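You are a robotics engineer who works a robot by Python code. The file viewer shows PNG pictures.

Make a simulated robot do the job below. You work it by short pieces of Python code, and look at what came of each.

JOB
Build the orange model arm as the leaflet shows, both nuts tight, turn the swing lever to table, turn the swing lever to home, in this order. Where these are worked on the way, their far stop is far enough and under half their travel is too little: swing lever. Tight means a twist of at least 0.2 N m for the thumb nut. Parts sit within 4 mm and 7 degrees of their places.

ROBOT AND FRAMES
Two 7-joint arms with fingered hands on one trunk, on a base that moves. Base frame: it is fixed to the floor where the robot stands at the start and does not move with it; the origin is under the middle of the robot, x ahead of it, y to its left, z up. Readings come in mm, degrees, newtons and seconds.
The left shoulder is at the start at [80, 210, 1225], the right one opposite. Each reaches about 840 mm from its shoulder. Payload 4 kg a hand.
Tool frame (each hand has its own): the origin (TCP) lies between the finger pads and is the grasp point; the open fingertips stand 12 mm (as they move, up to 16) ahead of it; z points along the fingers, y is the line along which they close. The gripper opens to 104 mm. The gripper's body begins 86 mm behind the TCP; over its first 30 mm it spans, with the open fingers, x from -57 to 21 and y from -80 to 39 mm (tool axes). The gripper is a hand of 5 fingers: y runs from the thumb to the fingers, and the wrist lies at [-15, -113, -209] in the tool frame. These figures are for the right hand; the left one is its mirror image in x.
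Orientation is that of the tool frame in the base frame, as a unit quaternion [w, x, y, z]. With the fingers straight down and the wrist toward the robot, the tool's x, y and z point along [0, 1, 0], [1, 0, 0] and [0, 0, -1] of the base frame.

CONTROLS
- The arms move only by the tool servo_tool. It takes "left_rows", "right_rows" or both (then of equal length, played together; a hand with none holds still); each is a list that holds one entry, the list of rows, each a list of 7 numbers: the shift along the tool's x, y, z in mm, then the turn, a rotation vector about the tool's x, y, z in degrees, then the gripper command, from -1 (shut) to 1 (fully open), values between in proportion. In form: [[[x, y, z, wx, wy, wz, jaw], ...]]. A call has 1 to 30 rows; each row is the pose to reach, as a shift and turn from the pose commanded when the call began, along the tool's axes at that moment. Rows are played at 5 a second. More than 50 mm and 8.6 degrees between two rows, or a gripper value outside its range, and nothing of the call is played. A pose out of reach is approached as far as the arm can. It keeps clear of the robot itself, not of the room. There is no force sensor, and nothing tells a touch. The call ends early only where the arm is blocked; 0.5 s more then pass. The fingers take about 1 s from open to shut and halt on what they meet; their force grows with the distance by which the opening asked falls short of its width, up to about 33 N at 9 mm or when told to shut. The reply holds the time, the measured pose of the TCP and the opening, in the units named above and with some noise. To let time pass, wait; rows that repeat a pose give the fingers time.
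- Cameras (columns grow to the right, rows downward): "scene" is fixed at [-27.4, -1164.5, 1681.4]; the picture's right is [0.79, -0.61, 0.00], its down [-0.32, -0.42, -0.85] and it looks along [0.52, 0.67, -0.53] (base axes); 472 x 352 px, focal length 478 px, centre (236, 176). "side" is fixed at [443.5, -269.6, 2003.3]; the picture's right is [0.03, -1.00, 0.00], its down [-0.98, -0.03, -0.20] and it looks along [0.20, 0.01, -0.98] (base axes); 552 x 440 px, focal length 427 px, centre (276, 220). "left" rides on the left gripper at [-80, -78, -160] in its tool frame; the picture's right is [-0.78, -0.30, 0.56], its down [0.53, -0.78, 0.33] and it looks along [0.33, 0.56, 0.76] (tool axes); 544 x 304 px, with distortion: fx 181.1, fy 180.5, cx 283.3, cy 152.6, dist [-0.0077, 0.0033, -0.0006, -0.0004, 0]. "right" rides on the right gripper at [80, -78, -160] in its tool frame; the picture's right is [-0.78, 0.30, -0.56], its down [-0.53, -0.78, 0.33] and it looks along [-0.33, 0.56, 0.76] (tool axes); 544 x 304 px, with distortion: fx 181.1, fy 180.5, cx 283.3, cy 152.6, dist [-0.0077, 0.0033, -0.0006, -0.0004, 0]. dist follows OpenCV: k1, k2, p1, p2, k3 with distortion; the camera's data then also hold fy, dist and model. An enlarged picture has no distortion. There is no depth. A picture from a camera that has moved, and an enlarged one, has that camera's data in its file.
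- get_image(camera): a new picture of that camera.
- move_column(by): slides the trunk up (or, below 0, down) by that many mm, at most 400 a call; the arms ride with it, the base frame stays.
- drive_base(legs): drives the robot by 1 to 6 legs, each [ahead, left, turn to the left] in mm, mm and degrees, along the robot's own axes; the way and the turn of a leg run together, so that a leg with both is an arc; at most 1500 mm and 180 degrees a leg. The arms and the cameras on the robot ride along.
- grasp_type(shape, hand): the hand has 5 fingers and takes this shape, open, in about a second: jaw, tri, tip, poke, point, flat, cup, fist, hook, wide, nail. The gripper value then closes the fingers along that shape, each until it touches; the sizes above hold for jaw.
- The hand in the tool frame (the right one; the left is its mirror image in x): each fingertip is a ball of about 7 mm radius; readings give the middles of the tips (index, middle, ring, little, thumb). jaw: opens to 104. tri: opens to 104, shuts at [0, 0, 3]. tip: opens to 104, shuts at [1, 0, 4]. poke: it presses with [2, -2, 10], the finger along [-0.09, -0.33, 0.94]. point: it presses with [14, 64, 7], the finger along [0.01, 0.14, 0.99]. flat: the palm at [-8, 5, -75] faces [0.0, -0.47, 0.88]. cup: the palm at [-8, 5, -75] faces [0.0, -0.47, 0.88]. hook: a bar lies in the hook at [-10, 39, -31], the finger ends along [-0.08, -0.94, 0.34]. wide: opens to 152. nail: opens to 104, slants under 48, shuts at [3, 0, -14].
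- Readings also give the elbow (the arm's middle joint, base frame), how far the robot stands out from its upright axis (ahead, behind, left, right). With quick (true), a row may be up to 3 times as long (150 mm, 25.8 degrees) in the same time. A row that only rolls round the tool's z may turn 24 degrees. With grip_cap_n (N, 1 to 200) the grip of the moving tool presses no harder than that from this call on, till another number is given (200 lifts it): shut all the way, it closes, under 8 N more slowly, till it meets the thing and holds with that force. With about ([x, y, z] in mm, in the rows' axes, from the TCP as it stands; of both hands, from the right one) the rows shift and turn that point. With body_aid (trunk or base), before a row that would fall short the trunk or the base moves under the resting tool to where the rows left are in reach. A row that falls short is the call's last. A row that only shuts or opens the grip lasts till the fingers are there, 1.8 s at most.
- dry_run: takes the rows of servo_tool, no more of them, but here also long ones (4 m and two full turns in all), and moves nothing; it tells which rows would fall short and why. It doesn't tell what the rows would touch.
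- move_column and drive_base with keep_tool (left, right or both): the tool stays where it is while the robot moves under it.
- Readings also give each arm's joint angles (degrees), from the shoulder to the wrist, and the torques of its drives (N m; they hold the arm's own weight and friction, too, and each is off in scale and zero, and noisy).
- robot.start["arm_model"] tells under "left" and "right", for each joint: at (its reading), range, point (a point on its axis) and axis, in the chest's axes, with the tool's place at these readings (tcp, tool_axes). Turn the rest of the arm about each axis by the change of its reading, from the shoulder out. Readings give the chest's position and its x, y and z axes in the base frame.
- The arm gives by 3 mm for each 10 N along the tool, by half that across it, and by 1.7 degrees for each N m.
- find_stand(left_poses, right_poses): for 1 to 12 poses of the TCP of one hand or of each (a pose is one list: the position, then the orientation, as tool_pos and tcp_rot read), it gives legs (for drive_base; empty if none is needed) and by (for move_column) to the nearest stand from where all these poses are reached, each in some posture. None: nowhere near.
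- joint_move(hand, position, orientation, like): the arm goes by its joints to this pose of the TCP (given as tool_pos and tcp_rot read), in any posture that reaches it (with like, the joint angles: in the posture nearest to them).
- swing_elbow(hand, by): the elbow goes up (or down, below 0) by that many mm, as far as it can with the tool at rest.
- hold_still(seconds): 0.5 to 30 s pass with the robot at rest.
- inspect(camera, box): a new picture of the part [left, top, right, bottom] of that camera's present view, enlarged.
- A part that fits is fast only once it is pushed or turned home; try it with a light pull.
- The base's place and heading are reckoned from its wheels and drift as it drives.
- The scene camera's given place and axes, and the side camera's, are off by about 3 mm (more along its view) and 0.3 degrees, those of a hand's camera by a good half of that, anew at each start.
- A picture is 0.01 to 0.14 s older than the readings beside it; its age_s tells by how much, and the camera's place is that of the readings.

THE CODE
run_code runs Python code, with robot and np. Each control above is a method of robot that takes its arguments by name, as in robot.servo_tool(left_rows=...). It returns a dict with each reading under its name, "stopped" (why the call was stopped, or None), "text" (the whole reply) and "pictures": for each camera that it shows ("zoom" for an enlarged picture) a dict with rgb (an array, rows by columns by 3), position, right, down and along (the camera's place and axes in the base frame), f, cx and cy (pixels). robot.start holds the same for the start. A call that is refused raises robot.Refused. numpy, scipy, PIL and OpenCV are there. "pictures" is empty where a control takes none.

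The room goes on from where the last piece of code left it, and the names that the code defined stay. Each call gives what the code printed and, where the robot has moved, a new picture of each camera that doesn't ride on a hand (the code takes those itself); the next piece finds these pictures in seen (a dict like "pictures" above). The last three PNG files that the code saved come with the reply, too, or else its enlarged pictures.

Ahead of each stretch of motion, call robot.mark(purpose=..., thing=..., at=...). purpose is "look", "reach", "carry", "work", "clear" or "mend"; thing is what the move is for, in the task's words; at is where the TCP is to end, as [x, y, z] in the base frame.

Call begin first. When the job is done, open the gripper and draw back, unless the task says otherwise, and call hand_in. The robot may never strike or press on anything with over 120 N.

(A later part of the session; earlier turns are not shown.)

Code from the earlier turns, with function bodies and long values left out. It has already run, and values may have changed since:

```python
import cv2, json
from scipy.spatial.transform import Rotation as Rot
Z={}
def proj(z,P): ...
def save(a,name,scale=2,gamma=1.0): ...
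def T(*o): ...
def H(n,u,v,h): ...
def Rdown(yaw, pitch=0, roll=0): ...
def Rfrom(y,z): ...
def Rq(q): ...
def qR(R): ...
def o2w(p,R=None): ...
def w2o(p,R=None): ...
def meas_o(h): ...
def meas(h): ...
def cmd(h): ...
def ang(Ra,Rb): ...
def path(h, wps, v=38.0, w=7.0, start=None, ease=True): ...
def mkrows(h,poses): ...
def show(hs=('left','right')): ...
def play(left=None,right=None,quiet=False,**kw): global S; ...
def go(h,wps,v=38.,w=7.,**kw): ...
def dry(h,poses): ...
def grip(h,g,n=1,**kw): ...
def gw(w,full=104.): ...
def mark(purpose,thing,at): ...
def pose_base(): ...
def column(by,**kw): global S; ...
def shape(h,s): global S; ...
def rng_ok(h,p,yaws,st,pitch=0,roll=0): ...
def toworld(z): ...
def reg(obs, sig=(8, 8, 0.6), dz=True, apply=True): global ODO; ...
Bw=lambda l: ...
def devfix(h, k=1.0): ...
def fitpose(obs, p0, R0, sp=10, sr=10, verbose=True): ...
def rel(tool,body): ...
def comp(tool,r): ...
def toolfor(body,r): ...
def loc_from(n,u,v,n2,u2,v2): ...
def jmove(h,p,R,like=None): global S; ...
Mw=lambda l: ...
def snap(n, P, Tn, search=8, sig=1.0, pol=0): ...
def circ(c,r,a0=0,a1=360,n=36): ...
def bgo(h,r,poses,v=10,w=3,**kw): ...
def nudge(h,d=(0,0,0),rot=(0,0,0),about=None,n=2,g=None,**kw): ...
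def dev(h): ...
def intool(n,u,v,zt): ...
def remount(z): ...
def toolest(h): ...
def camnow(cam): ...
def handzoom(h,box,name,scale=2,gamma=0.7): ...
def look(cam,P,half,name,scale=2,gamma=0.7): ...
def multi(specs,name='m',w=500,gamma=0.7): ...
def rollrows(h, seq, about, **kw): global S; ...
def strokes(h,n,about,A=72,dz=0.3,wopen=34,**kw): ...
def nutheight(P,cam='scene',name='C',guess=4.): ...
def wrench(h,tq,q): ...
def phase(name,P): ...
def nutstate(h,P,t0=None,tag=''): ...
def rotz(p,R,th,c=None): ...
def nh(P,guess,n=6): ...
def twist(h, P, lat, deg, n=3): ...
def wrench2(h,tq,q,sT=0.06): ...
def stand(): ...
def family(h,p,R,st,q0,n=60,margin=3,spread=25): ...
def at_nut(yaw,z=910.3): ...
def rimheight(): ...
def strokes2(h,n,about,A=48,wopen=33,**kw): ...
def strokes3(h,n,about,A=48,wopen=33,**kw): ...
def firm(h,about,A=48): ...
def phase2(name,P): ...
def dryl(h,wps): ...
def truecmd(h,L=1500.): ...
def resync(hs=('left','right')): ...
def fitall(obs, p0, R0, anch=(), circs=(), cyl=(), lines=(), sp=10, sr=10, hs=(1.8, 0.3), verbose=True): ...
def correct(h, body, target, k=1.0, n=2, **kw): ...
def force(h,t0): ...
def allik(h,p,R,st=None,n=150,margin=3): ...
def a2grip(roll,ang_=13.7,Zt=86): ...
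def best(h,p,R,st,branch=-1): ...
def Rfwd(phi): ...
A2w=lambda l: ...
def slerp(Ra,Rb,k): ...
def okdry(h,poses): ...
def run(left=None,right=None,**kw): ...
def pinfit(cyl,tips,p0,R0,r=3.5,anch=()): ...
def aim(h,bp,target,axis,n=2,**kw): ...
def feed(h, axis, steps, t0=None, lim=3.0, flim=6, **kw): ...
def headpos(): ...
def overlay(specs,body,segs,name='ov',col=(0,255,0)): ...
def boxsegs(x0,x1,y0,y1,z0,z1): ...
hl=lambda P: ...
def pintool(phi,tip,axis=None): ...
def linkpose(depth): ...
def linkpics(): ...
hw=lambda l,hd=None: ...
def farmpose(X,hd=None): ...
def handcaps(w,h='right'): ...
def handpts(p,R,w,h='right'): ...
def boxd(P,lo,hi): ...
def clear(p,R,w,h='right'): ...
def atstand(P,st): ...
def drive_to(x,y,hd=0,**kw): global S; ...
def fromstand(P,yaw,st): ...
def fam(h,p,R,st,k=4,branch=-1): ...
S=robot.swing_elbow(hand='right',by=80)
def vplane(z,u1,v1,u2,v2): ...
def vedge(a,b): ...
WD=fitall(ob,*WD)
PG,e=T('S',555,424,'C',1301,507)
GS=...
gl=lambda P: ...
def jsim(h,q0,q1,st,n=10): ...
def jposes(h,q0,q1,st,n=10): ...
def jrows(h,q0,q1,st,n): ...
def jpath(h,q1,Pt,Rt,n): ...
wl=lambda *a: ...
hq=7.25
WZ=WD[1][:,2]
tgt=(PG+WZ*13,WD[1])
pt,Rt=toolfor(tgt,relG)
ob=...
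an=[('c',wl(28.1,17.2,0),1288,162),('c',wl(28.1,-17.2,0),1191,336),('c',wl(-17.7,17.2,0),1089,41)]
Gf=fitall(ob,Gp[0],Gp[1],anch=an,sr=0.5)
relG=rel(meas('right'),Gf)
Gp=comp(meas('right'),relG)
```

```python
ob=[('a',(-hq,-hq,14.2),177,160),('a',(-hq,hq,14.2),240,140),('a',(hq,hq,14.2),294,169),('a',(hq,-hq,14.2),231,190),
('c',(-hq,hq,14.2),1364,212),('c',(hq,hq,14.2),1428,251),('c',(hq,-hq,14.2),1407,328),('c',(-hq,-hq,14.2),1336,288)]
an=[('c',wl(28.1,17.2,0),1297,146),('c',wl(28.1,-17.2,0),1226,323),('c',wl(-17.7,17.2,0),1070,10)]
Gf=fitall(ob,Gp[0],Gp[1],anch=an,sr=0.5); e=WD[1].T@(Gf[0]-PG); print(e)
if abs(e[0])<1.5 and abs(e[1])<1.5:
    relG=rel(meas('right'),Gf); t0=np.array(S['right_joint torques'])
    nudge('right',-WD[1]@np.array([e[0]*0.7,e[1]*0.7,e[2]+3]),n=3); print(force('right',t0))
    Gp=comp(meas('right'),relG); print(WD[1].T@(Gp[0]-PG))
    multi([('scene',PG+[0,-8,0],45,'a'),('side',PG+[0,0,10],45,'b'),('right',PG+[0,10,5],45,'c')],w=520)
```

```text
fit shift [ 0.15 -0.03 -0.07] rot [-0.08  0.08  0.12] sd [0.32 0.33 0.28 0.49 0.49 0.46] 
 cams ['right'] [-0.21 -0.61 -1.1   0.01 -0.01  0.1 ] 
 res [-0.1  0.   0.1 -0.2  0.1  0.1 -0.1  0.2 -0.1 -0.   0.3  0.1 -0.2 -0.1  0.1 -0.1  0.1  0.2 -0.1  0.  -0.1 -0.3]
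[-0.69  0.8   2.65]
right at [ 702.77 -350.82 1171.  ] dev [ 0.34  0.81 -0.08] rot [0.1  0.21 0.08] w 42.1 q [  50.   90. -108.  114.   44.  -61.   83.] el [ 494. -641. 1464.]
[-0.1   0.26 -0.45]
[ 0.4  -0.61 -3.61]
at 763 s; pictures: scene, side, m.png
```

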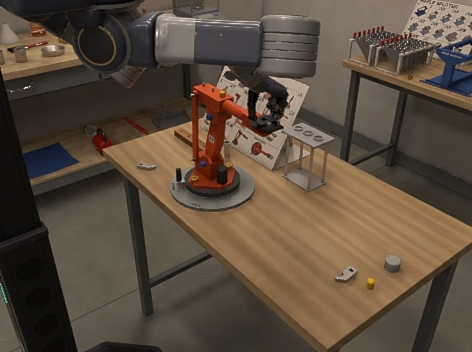

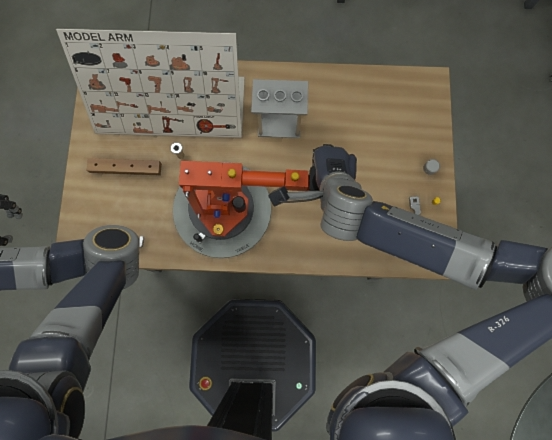

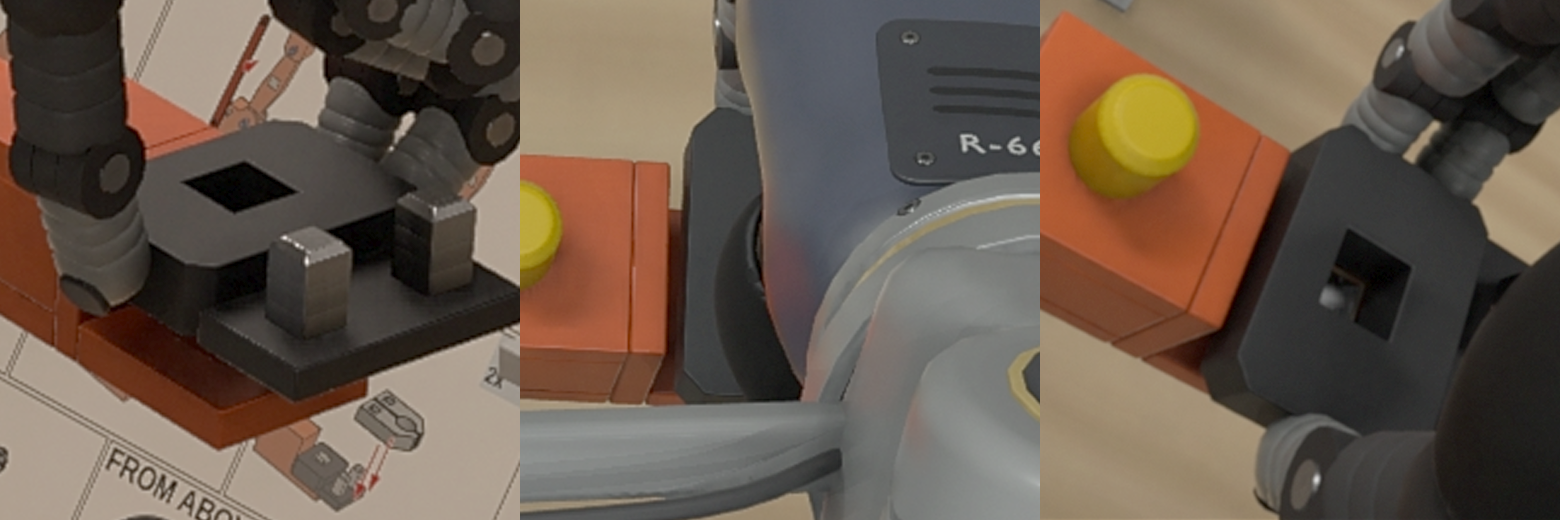

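```python
t00=np.array(S['right_joint torques'])
ok=feed('right',-WZ,[12.5,3.5],lim=2,flim=5)
Gp=comp(meas('right'),relG); print(ok,WD[1].T@(Gp[0]-PG),force('right',t00))
multi([('scene',PG+[0,-8,-8],45,'a'),('side',PG+[0,0,0],45,'b'),('right',PG+[0,10,0],45,'c')],w=520)
print(proj(Z['a'],wl(67,-17.2,-25.8)),proj(Z['a'],wl(-17.7,-17.2,0)),proj(Z['a'],wl(28.1,17.2,0)))
```

```text
fed 12.5 dev [ 0.8  -1.5   0.02] force [-1.16 -0.35  2.11]
fed 3.5 dev [-1.21 -1.27  0.31] force [ 0.75  0.99 -2.18]
True [  2.48  -2.13 -19.14] [-0.37  0.72 -0.13]
[220.38 364.52] [-79.47  50.64] [234.94  94.37]
at 765 s; pictures: scene, side, m.png
```

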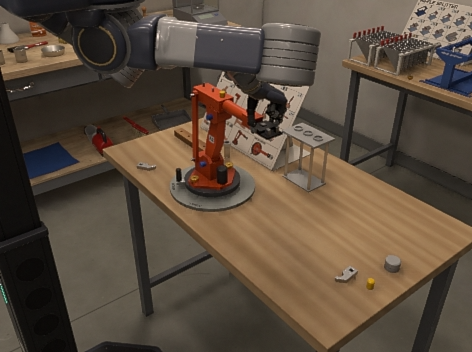

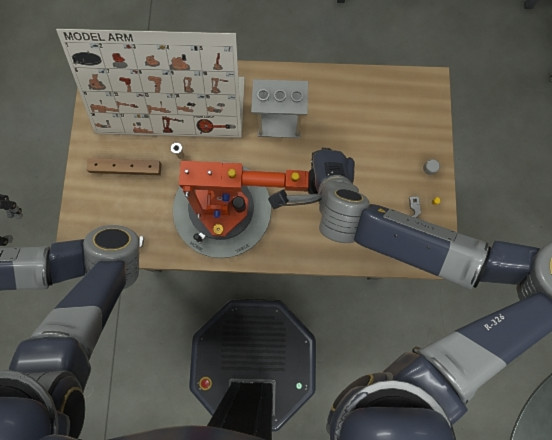

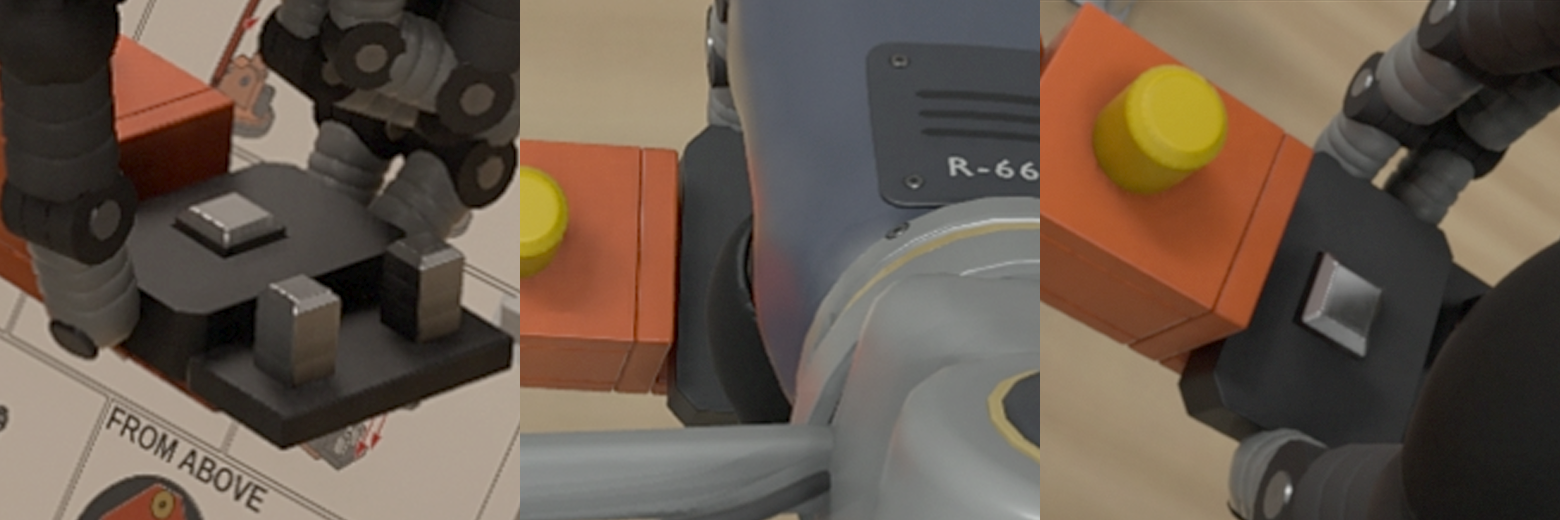

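```python
mark('work','gripper block',cmd('right')[0]-WZ*2.5)
nudge('right',-WZ*2.5+[1.0,1.0,0],n=2); print(force('right',t00))
Gp=comp(meas('right'),relG); print(WD[1].T@(Gp[0]-PG))
multi([('scene',PG+[0,-8,-8],45,'a'),('side',PG+[0,0,0],45,'b'),('right',PG+[0,10,0],45,'c')],w=520)
```

```text
right at [ 703.25 -351.73 1153.4 ] dev [-0.31 -1.7   0.81] rot [0.1  0.21 0.08] w 41.6 q [  50.   88. -110.  113.   40.  -60.   84.] el [ 496. -636. 1451.]
[ 0.37  1.86 -3.32]
[  1.87  -0.23 -21.18]
at 766 s; pictures: scene, side, m.png
```

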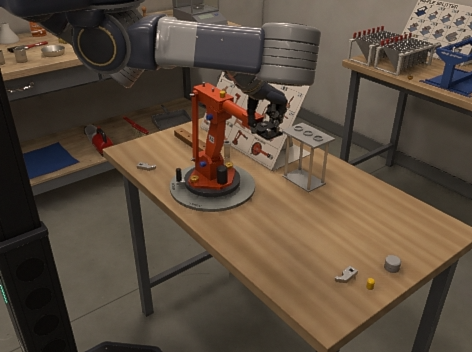

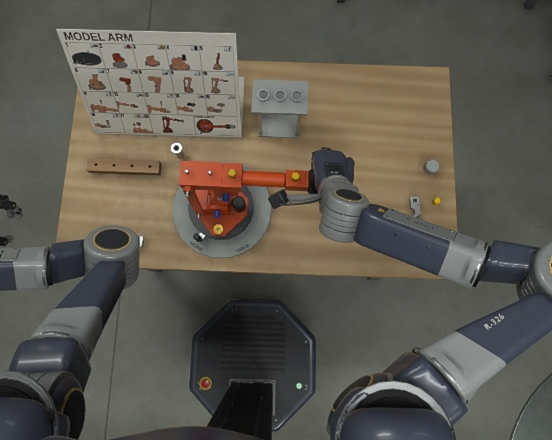

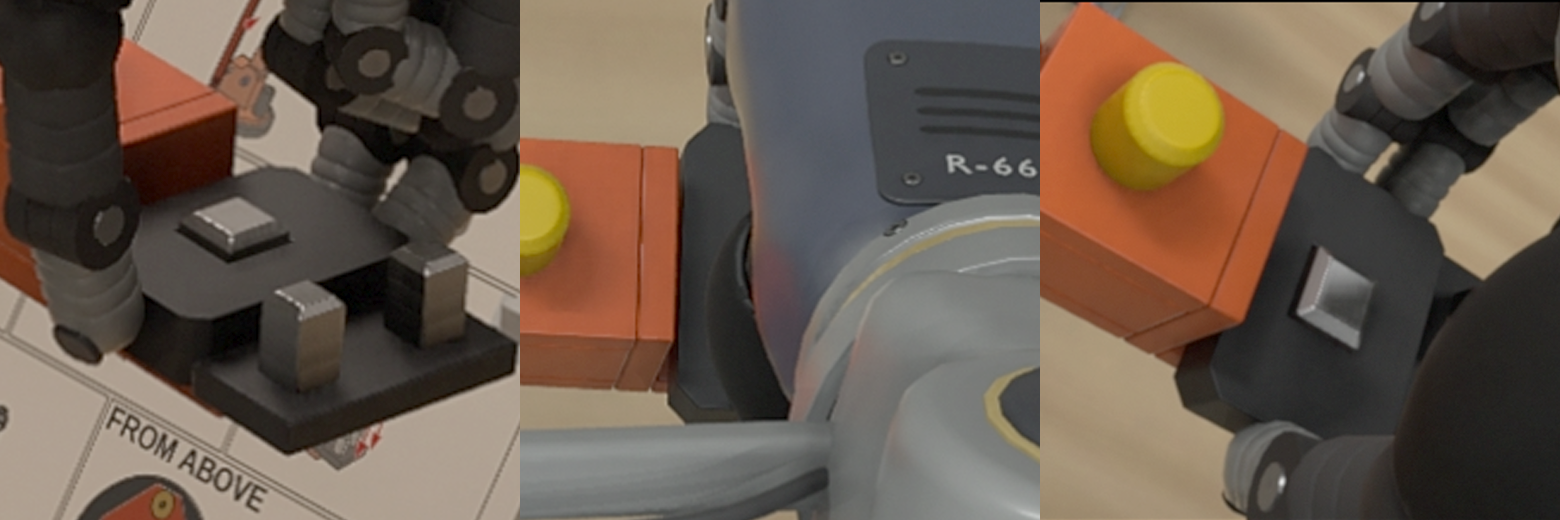

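```python
nudge('right',WZ*7+[0,0.7,0],n=3); print(force('right',t00))
Gp=comp(meas('right'),relG); print(WD[1].T@(Gp[0]-PG))
multi([('scene',PG+[0,-8,-8],45,'a'),('side',PG+[0,0,0],45,'b'),('right',PG+[0,10,0],45,'c')],w=520)
```

```text
right at [ 704.4  -349.46 1159.7 ] dev [0.89 0.1  0.12] rot [0.11 0.37 0.09] w 41.6 q [  50.   88. -110.  113.   41.  -61.   84.] el [ 495. -638. 1451.]
[-1.66  0.74  3.44]
[ -0.62   0.9  -14.96]
at 767 s; pictures: scene, side, m.png
```

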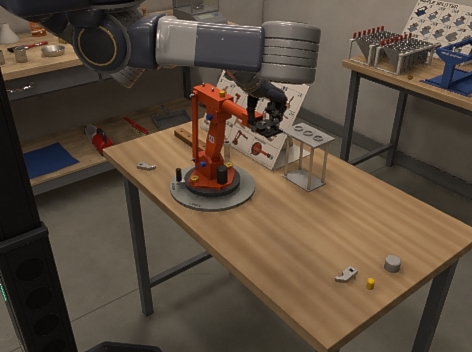

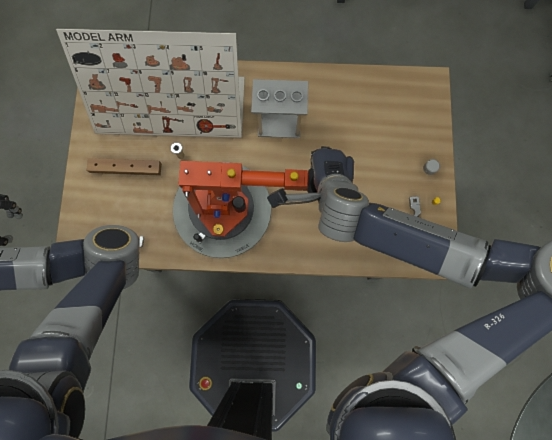

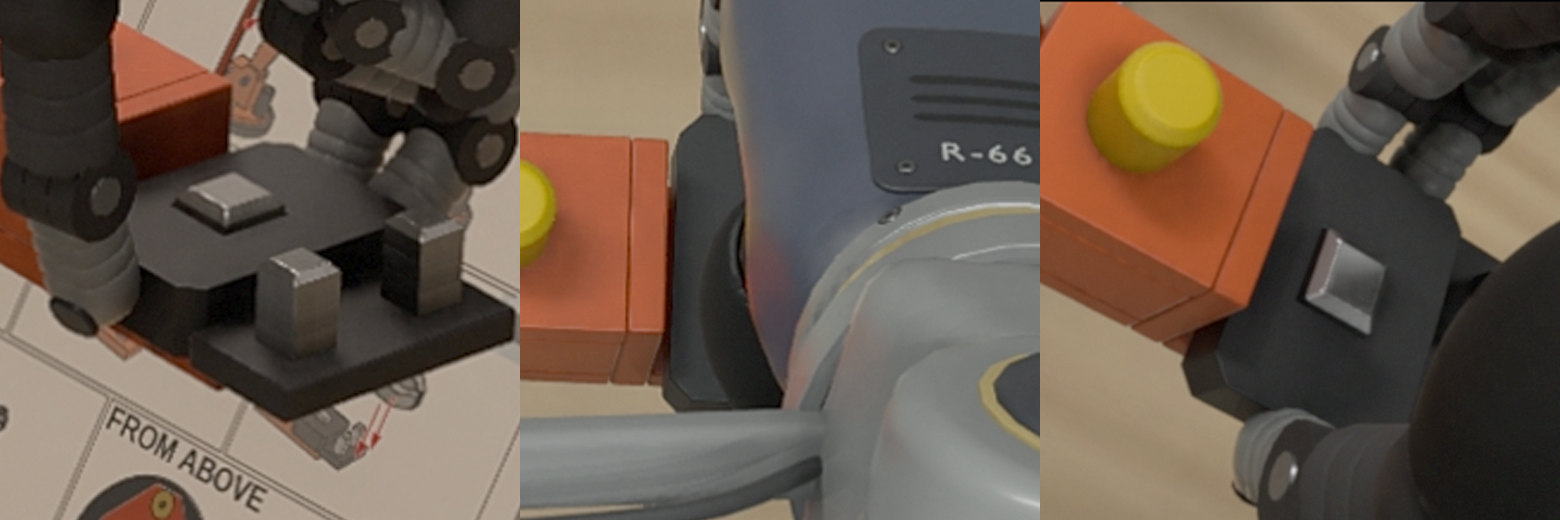

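```python
JR=np.array([743.4,-647.6,862.9]); JL=np.array([584.3,130.1,862.9])
multi([('scene',JR+[-20,0,-5],50,'jr_s'),('side',JR+[-20,0,-5],50,'jr_t')],w=700,name='jr')
multi([('scene',JL+[0,-20,-5],50,'jl_s'),('side',JL+[0,-20,-5],50,'jl_t')],w=700,name='jl')
for n in ('nl_side','head_side'):
    z=Z[n]; print(n,z['rgb'].shape,z['s'],proj(z,JL if n=='nl_side' else JR))
```

```text
nl_side (440, 552, 3) 2 [629.35 469.97]
head_side (440, 552, 3) 2 [701.32 133.36]
at 767 s; pictures: jr.png, jl.png
```

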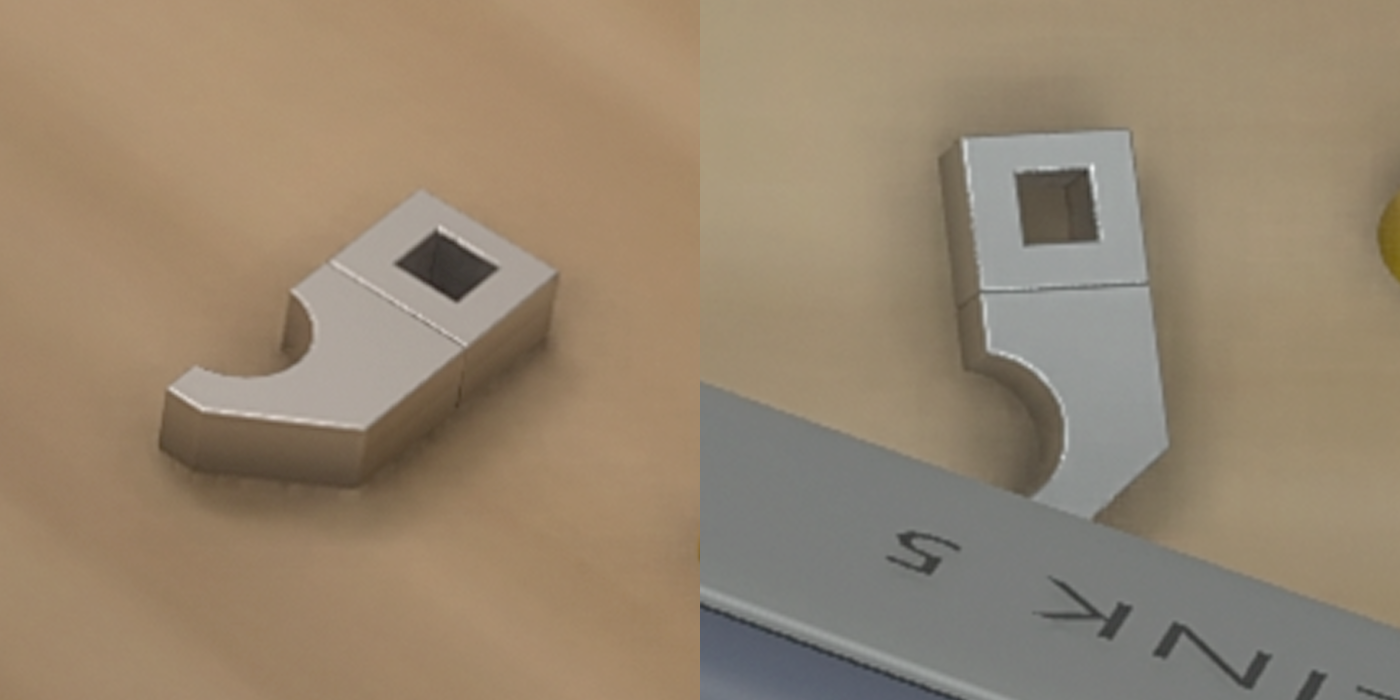

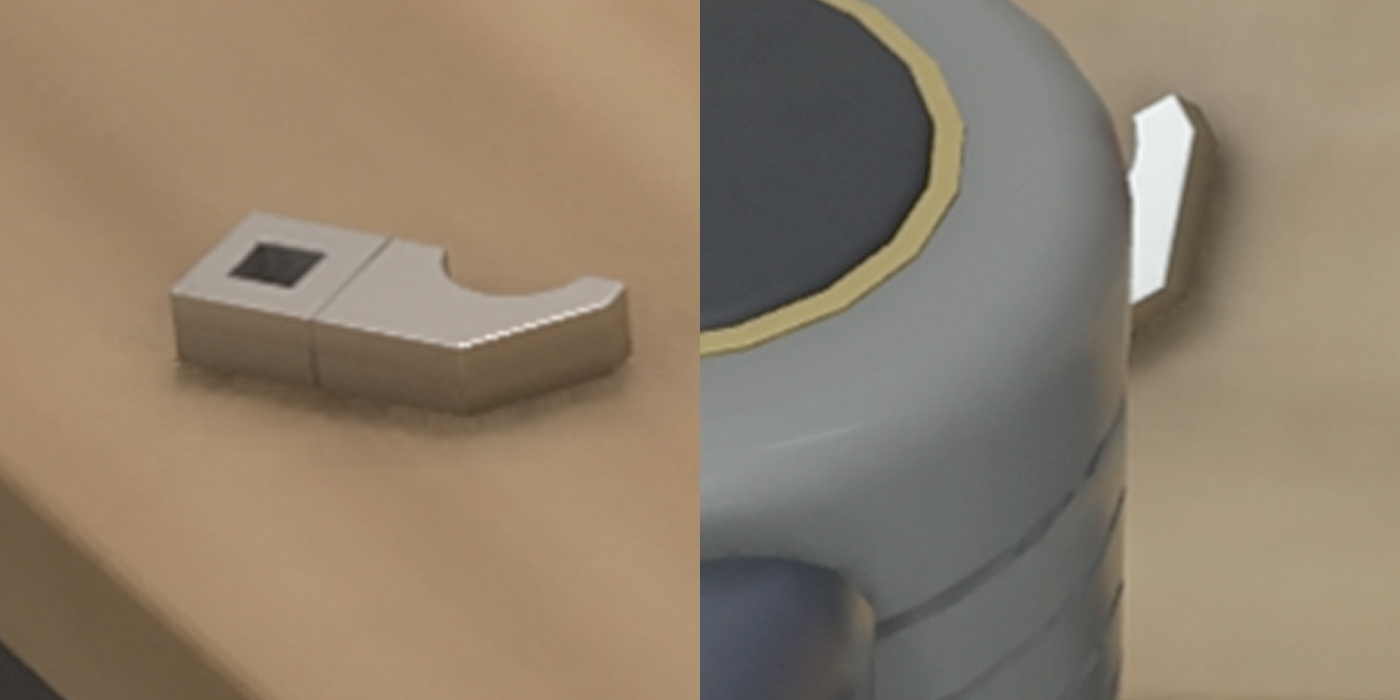

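```python
pairs=[((423,190),(962,138)),((559,272),(1131,130)),((439,227),(1014,171)),((500,267),(1093,167)),((459,302),(1102,241)),((394,263),(1023,246)),((331,262),(981,291)),((466,344),(1148,283)),((291,290),(988,352)),((364,429),(1169,445))]
for a,b in pairs: print(T('jr_s',*a,'jr_t',*b))
def crop(n,P,half,name,w=700):
    z=dict(Z[n]); s=z['s']; c=proj(z,P)/s; d=(P-z['position'])@z['along']; r=half*z['f']/d; k=w/(2*r)
    M=np.array([[k,0,(0.5-(c[0]-r))*k-0.5],[0,k,(0.5-(c[1]-r))*k-0.5]])
    z['rgb']=cv2.warpAffine(z['rgb'],M,(w,w),flags=cv2.INTER_CUBIC)
    z['f']*=k; z['cx']=(z['cx']-(c[0]-r))*k; z['cy']=(z['cy']-(c[1]-r))*k; z['s']=1; Z[name]=z; save(z['rgb'],name,1,0.8)
crop('nl_side',JL+[15,-15,-5],50,'jl_o'); crop('head_side',JR+[-20,0,-5],50,'jr_o')
```

```text
(array([ 753.25, -634.73,  862.22]), [0.14, 0.14])
(array([ 754.86, -658.61,  862.9 ]), [0.03, 0.03])
(array([ 748.4 , -641.77,  862.9 ]), [0.11, 0.11])
(array([ 749.05, -652.84,  863.02]), [0.2, 0.2])
(array([ 738.42, -653.91,  863.07]), [0.08, 0.08])
(array([ 737.43, -642.71,  862.89]), [0.14, 0.14])
(array([ 730.8 , -636.69,  862.44]), [0.2, 0.2])
(array([ 732.44, -660.22,  863.17]), [0.09, 0.09])
(array([ 721.72, -637.23,  862.7 ]), [0.07, 0.07])
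(array([ 708.74, -662.34,  862.6 ]), [0.22, 0.22])
at 767 s; pictures: jl_o.png, jr_o.png
```

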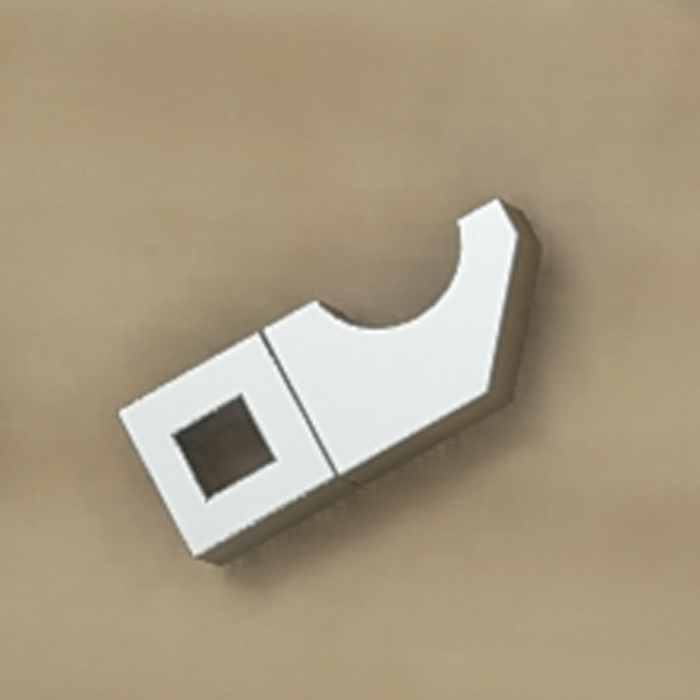

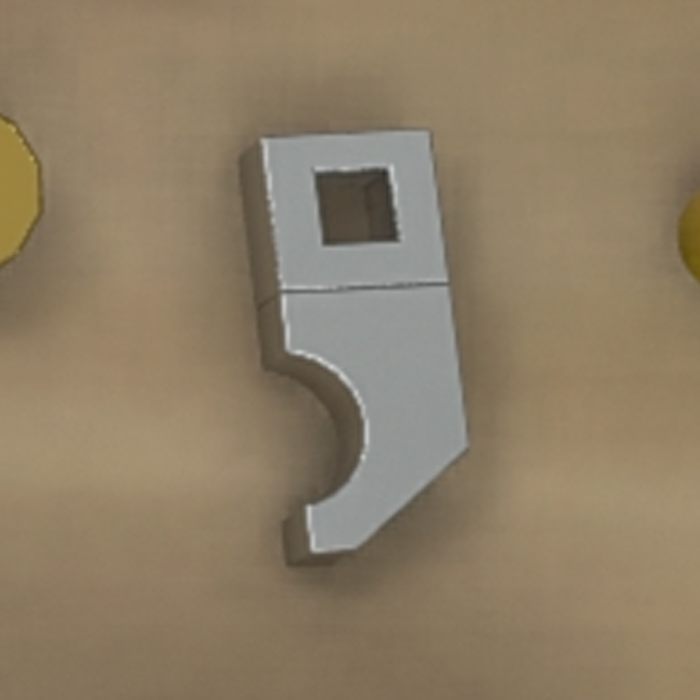

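```python
def jawpts(n,hole,out,zt=862.9):
    Hh=np.array([H(n,u,v,zt) for u,v in hole]); O=np.array([H(n,u,v,zt) for u,v in out]); c=Hh.mean(0)
    x=(O[2]-O[0])/np.linalg.norm(O[2]-O[0])+(O[4]-O[1])/np.linalg.norm(O[4]-O[1]); x/=np.linalg.norm(x)
    R=np.c_[x,np.cross([0,0,1],x),[0,0,1]]
    print(n,c,'yaw',np.degrees(np.arctan2(x[1],x[0]))); print(np.round((Hh-c)@R,1)[:,:2].tolist()); print(np.round((O-c)@R,1)[:,:2].tolist())
    return c-[0,0,11.9],R
# out: rear inner, rear outer, tip inner, tip outer, outer knee, notch rear, notch front, notch bottom
JRp=jawpts('jr_o',[(314,171),(392,167),(401,241),(323,246)],[(261,138),(431,130),(313,553),(357,549),(469,446),(287,351),(308,507),(367,424)])
JLp=jawpts('jl_o',[(171,433),(242,393),(277,461),(206,502)],[(119,411),(194,558),(499,198),(518,234),(488,391),(317,300),(458,220),(418,322)])
```

```text
jr_o [ 743.31 -647.74  862.9 ] yaw -175.11196798489703
[[-5.5, -5.6], [-5.5, 5.6], [5.4, 5.6], [5.5, -5.6]]
[[-10.7, -12.6], [-10.6, 11.8], [50.0, -12.3], [49.7, -6.0], [35.7, 11.6], [20.6, -12.5], [43.3, -12.2], [31.8, -2.4]]
jl_o [584.19 129.92 862.9 ] yaw -57.6010640111133
[[-5.6, 5.6], [5.7, 5.6], [5.6, -5.6], [-5.7, -5.7]]
[[-10.5, 12.2], [-10.7, -12.0], [49.9, 12.1], [49.8, 6.1], [35.9, -11.9], [20.9, 12.2], [43.4, 12.2], [31.8, 2.0]]
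at 767 s; pictures: none, as the robot has not moved
```

```python
def jawsegs(s):
    # s=+1: notch on +Y
    pts=[(-10.7,-11.9),(35.8,-11.9),(49.9,6.1),(49.9,12.2),(43.3,12.2)]+[(32+11.33*np.cos(a),13.5-11.33*np.sin(a)) for a in np.radians(np.linspace(15,165,7))]+[(20.8,12.2),(-10.7,12.2)]
    hole=[(-5.6,-5.6),(5.6,-5.6),(5.6,5.6),(-5.6,5.6)]; sg=[]
    for L in (pts,hole):
        for a,b in zip(L,L[1:]+L[:1]): sg.append(((a[0],s*a[1],11.9),(b[0],s*b[1],11.9)))
    for a in (pts[0],pts[1],pts[2],pts[3],pts[-1]): sg.append(((a[0],s*a[1],0),(a[0],s*a[1],11.9)))
    return sg
JLS,JRS=jawsegs(1),jawsegs(-1)
gJL=(JLp[0]+JLp[1]@[24,0,11.0],Rdown(-57.6+90)); gJR=(JRp[0]+JRp[1]@[32,4.8,11.5],Rdown(-175.1+90))
BK=(PG-WZ*18.2,WD[1])
tJL=(BK[0]+BK[1]@[34.8,-13.5,6],BK[1]); tJR=(BK[0]+BK[1]@[34.8,13.5,6],BK[1])
pJL=toolfor(tJL,rel(gJL,JLp)); pJR=toolfor(tJR,rel(gJR,JRp)); print(gJL[0],gJR[0],pJL[0],pJR[0])
st=stand()
for zc in (1457,1420,1380):
    s_=(st[0],st[1],st[2],zc)
    print(zc); 
    for h,(p,R) in (('left',gJL),('left',pJL),('right',gJR),('right',pJR)): print('  ',h,best(h,p,R,s_))
```

```text
[597.05 109.66 862.  ] [ 711.84 -655.25  862.5 ] [ 687.05 -408.26 1158.85] [ 718.74 -416.68 1159.29]
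1457
   left [  95.   34. -135.   80.  -17.  -48.   89.  265.  195. 1215.]
   left [ -29.   77.  -88.   57.   41.  -84.   87.  565.  -99. 1391.]
   right [  43.   50. -110.   33.   34.  -56.  117.  465. -572. 1272.]
   right [  66.   56.  -86.  109.   35.  -73.   41.  389. -632. 1287.]
1420
   left [  97.   37. -135.   88.  -13.  -53.   85.  258.  207. 1188.]
   left [ -28.   81.  -86.   59.   42.  -87.   85.  569.  -98. 1370.]
   right [  51.   49.  -99.   45.   22.  -65.  112.  434. -589. 1227.]
   right [  64.   61.  -82.  111.   41.  -77.   43.  404. -642. 1274.]
1380
   left [  86.   49. -136.   97.   -6.  -60.   96.  298.  255. 1193.]
   left [ -28.   92.  -96.   59.   57.  -85.   88.  573.  -99. 1392.]
   right [ -14.   45.   85.   55.  -82.  -44.   58.  501. -328. 1167.]
   right [  62.   71.  -80.  112.   50.  -78.   47.  420. -659. 1282.]
at 767 s; pictures: none, as the robot has not moved
```

```python
o=allik('left',*pJL,st,n=300); o=o[o[:,5]<0]; print(np.round(o[::max(1,len(o)//16)]))
o=allik('left',*gJL,st,n=300); o=o[o[:,5]<0]; print(np.round(o[::max(1,len(o)//16)]))
up=np.array([0,0,1.])
print(dryl('left',[(gJL[0]+up*30,gJL[1]),gJL,(gJL[0]+up*60,gJL[1]),(np.array([590,-50,1150.]),Rdown(20)),(np.array([620,-330,1215.]),Rdown(5)),(pJL[0]+up*30,pJL[1]),pJL]))
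p0,R0=cmd('right')
print(dryl('right',[(p0+[0,-10,45],R0),(np.array([710,-520,1130.]),Rdown(-35)),(gJR[0]+up*30,gJR[1]),gJR,(gJR[0]+up*60,gJR[1]),(np.array([720,-560,1130.]),Rdown(-35)),(pJR[0]+up*30,pJR[1]),pJR]))
```

```text
[[ -41.  103. -144.   57.   93.  -58.   99.  525. -157. 1540.]
 [ -41.  103. -144.   57.   93.  -58.   99.  525. -157. 1540.]
 [ -36.   99. -132.   57.   82.  -63.   99.  544. -140. 1518.]
 [ -30.   88. -107.   57.   59.  -76.   94.  568. -110. 1452.]
 [ -30.   68.  -70.   57.   24.  -89.   79.  546. -101. 1338.]
 [ -32.   64.  -61.   57.   16.  -90.   75.  532. -105. 1317.]
 [ -36.   59.  -48.   57.    5.  -91.   70.  510. -114. 1293.]
 [ -41.   56.  -36.   57.   -5.  -91.   64.  487. -126. 1275.]
 [ -47.   53.  -22.   57.  -16.  -90.   59.  461. -140. 1262.]
 [ -51.   52.  -13.   57.  -22.  -89.   56.  444. -150. 1257.]
 [ -65.   52.   16.   57.  -42.  -84.   46.  391. -185. 1258.]
 [ -74.   56.   36.   57.  -56.  -77.   41.  356. -212. 1275.]
 [ -78.   59.   47.   57.  -64.  -73.   38.  338. -227. 1290.]
 [ -82.   64.   60.   57.  -74.  -68.   36.  320. -244. 1315.]
 [ -86.   79.   91.   57. -104.  -52.   36.  300. -275. 1399.]
 [ -84.   89.  110.   57. -127.  -43.   42.  311. -280. 1459.]
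 [ -78.   99.  132.   57. -160.  -36.   56.  345. -271. 1517.]]
[[  66.   51. -144.   80.   -7.  -53.  121.  380.  248. 1279.]
 [  72.   48. -142.   80.   -9.  -53.  115.  356.  245. 1266.]
 [  74.   46. -140.   80.  -10.  -52.  112.  343.  242. 1259.]
 [  77.   45. -139.   80.  -11.  -52.  109.  332.  238. 1253.]
 [  80.   43. -138.   80.  -13.  -51.  105.  318.  233. 1245.]
 [  94.   34. -135.   80.  -17.  -48.   90.  268.  199. 1216.]
 [  99.   31. -134.   80.  -18.  -47.   85.  254.  182. 1207.]
 [ 101.   31. -134.   80.  -19.  -47.   83.  251.  179. 1205.]
 [ -78.   31.  134.   80.   -3.  -26.  -33.  321. -145. 1206.]
 [ -74.   33.  134.   80.   -1.  -26.  -39.  332. -150. 1211.]
 [ -89.   25.  135.   80.   -9.  -27.  -16.  287. -122. 1191.]
 [ -63.   39.  136.   80.    8.  -26.  -61.  380. -165. 1234.]
 [ -60.   41.  137.   80.    9.  -26.  -65.  390. -166. 1239.]
 [ -99.   21.  138.   80.  -13.  -28.   -4.  266. -100. 1183.]
 [-101.   21.  138.   80.  -14.  -28.   -3.  264.  -98. 1182.]
 [-103.   20.  139.   80.  -15.  -28.    0.  259.  -93. 1180.]
 [ -51.   46.  140.   80.   15.  -28.  -83.  431. -164. 1260.]
 [ -49.   48.  142.   80.   17.  -29.  -88.  444. -161. 1267.]
 [ -45.   50.  143.   80.   18.  -30.  -94.  459. -157. 1275.]]
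left hand would fall short: row 5, 6, 7 (row 5: the arm would meet the other arm; short by 15.0 mm and 1.0 degrees; the last pose is in reach with the trunk moved by -150.0 mm; with body_aid the robot looks for a place from which the rows are in reach)
every row is in reach
at 767 s; pictures: scene, side
```

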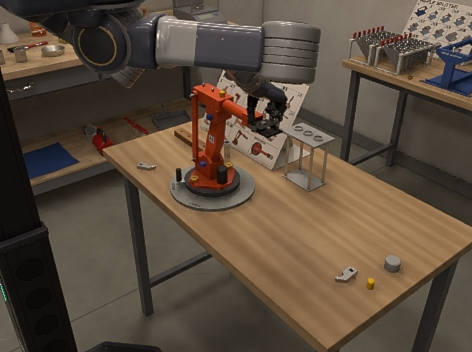

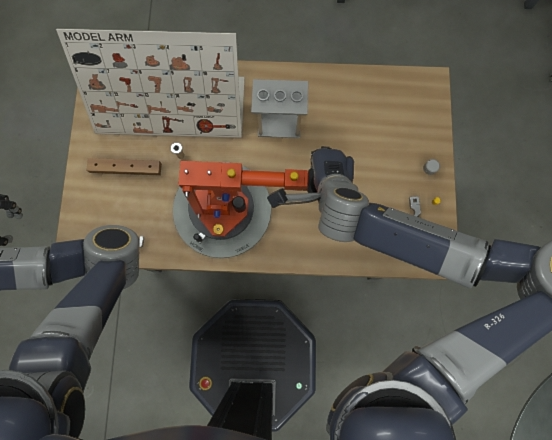

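```python
p0,R0=cmd('right')
mark('clear','gripper block',p0+[0,-12,48])
play(right=[(p0-WZ*2.5,R0,-1),(p0-WZ*2.8,R0,gw(56)),(p0-WZ*2.8,R0,gw(72)),(p0-WZ*2.8,R0,gw(72))]+path('right',[(p0+[0,-2,18],R0,gw(74),14),(p0+[0,-14,50],R0,gw(80),25)],start=(p0-WZ*2.8,R0,gw(72))))
shape('right','tip')
multi([('scene',PG+[0,-15,-8],50,'a'),('side',PG+[0,-15,-8],50,'b'),('right',PG+[0,-10,-8],50,'c')],w=520)
overlay(['a','b','c'],BK,GS)
```

```text
right at [ 705.08 -362.28 1210.3 ] dev [1.57 1.28 0.72] rot [0.1  0.21 0.08] w 80.5 q [  53.   96. -103.  116.   53.  -61.   79.] el [ 480. -646. 1493.]
[[-0.6, 57.6, 2.0], [-9.3, -2.8, -45.5], [-25.3, -6.6, -55.7], [-37.2, -8.9, -61.8], [0.7, -59.6, 1.3]]
at 772 s; pictures: scene, side, m.png, ov.png
```

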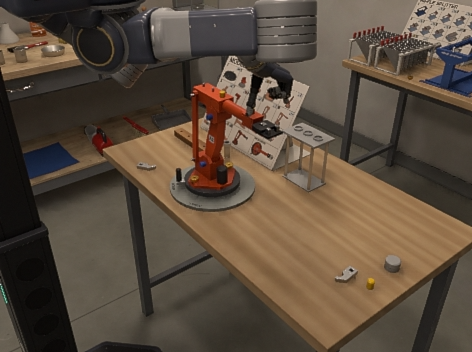

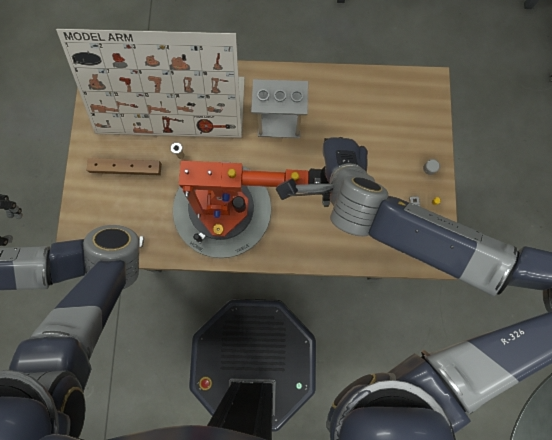

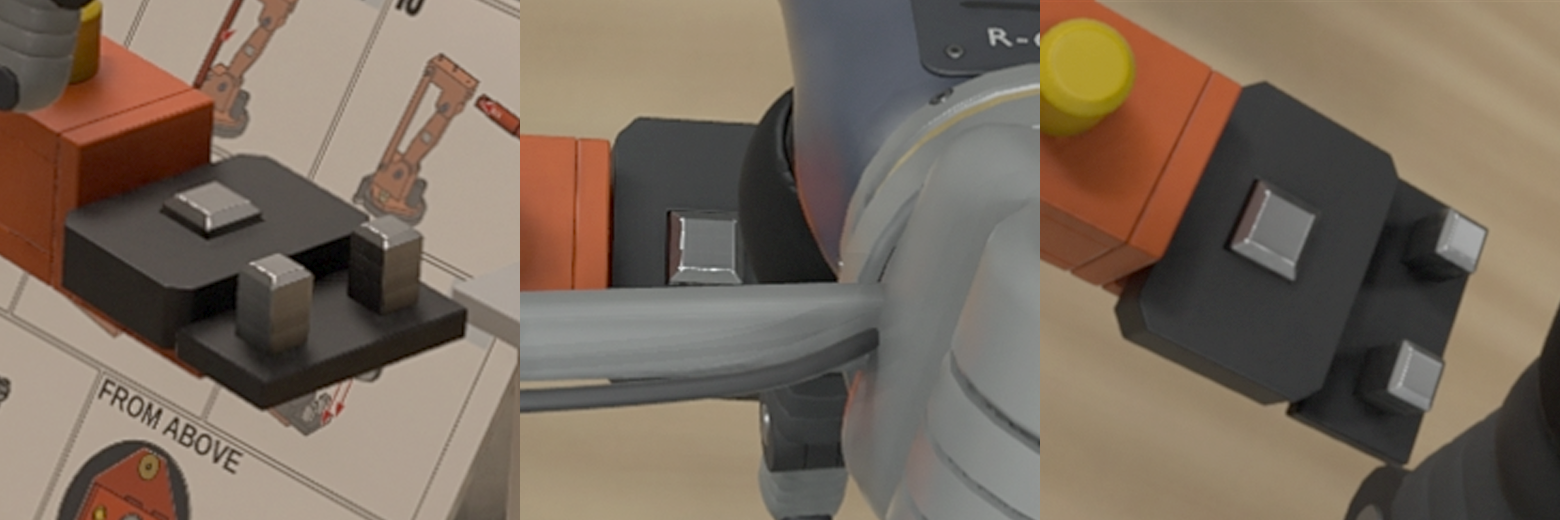

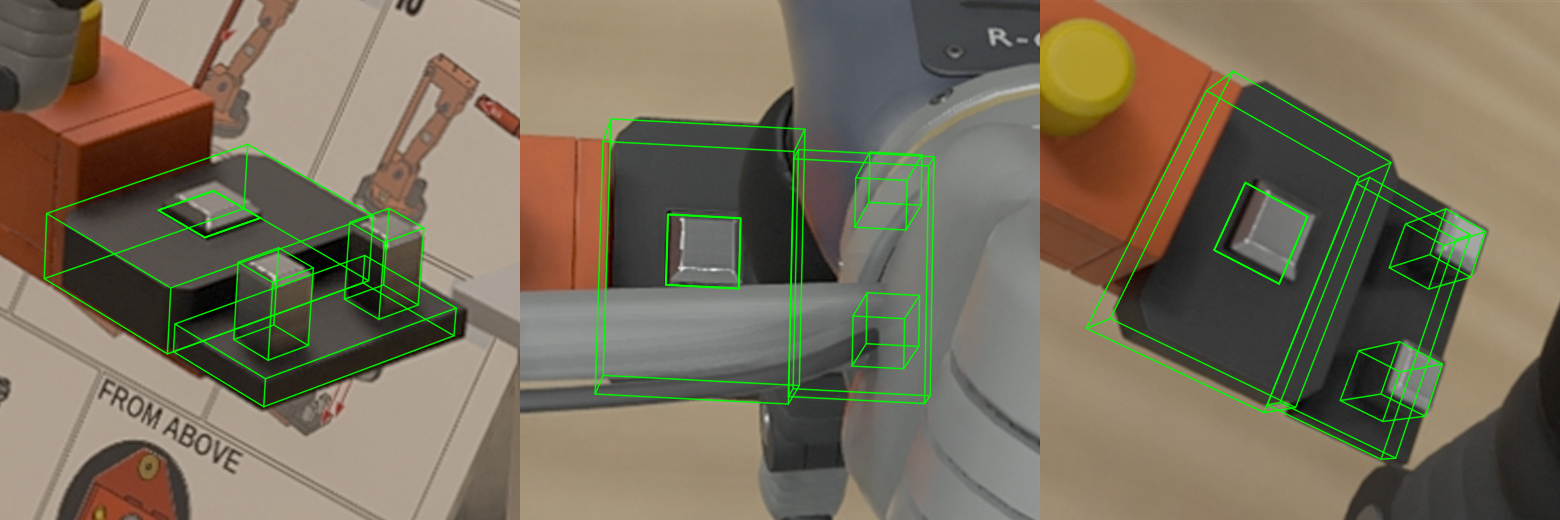

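```python
wr=path('right',[(np.array([707,-455,1200.]),Rdown(-8),gw(70)),(np.array([711,-600,1060.]),Rdown(-48),gw(45)),(gJR[0]+[0,2,75],Rdown(-80),gw(32)),(gJR[0]+up*27,gJR[1],gw(32),25)])
print(min((clear(p,R,52*(g+1),'right')[1],i) for i,(p,R,g) in enumerate(wr)),len(wr))
n=len(wr)
wlf=path('left',[(np.array([594,170,1010.]),Rdown(17),gw(42)),(gJL[0]+[0,4,70],Rdown(30),gw(46)),(gJL[0]+up*27,gJL[1],gw(46),20)],v=26)
print(len(wlf))
mark('reach','jaws',gJL[0])
run(left=wlf,right=wr)
print(S['left_fingertips'],S['right_fingertips'])
multi([('scene',gJL[0]+[0,0,10],55,'a'),('side',gJL[0]+[0,0,10],55,'b'),('left',gJL[0]+[0,0,5],55,'c')],w=520,name='mL')
overlay(['a','b','c'],JLp,JLS,'ovL')
multi([('scene',gJR[0]+[0,0,10],55,'d'),('side',gJR[0]+[0,0,10],55,'e'),('right',gJR[0]+[0,0,5],55,'f')],w=520,name='mR')
overlay(['d','e','f'],JRp,JRS,'ovR')
```

```text
(16.3, 1) 16
14
left at [596.99 109.73 889.4 ] dev [-0.06  0.08  0.4 ] rot [ 0.    0.   -0.17] w 44.9 q [-55.  48. 140.  87.  10. -32. -75.] el [ 424. -175. 1268.]
right at [ 714.29 -655.51  890.6 ] dev [ 2.45 -0.26  1.1 ] rot [ 0.23  0.01 -0.17] w 32.1 q [  48.   54. -111.   44.   32.  -62.  118.] el [ 464. -591. 1284.]
[[-9.0, 30.1, 4.4], [9.3, 30.1, 5.0], [24.4, -6.6, -56.5], [35.7, -8.1, -62.4], [-0.6, -30.4, 3.5]] [[0.1, 23.3, 4.0], [-8.6, -3.5, -47.4], [-25.3, -6.6, -55.7], [-35.7, -8.1, -62.3], [0.2, -24.7, 3.1]]
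at 777 s; pictures: scene, side, ovL.png, mR.png, ovR.png
```

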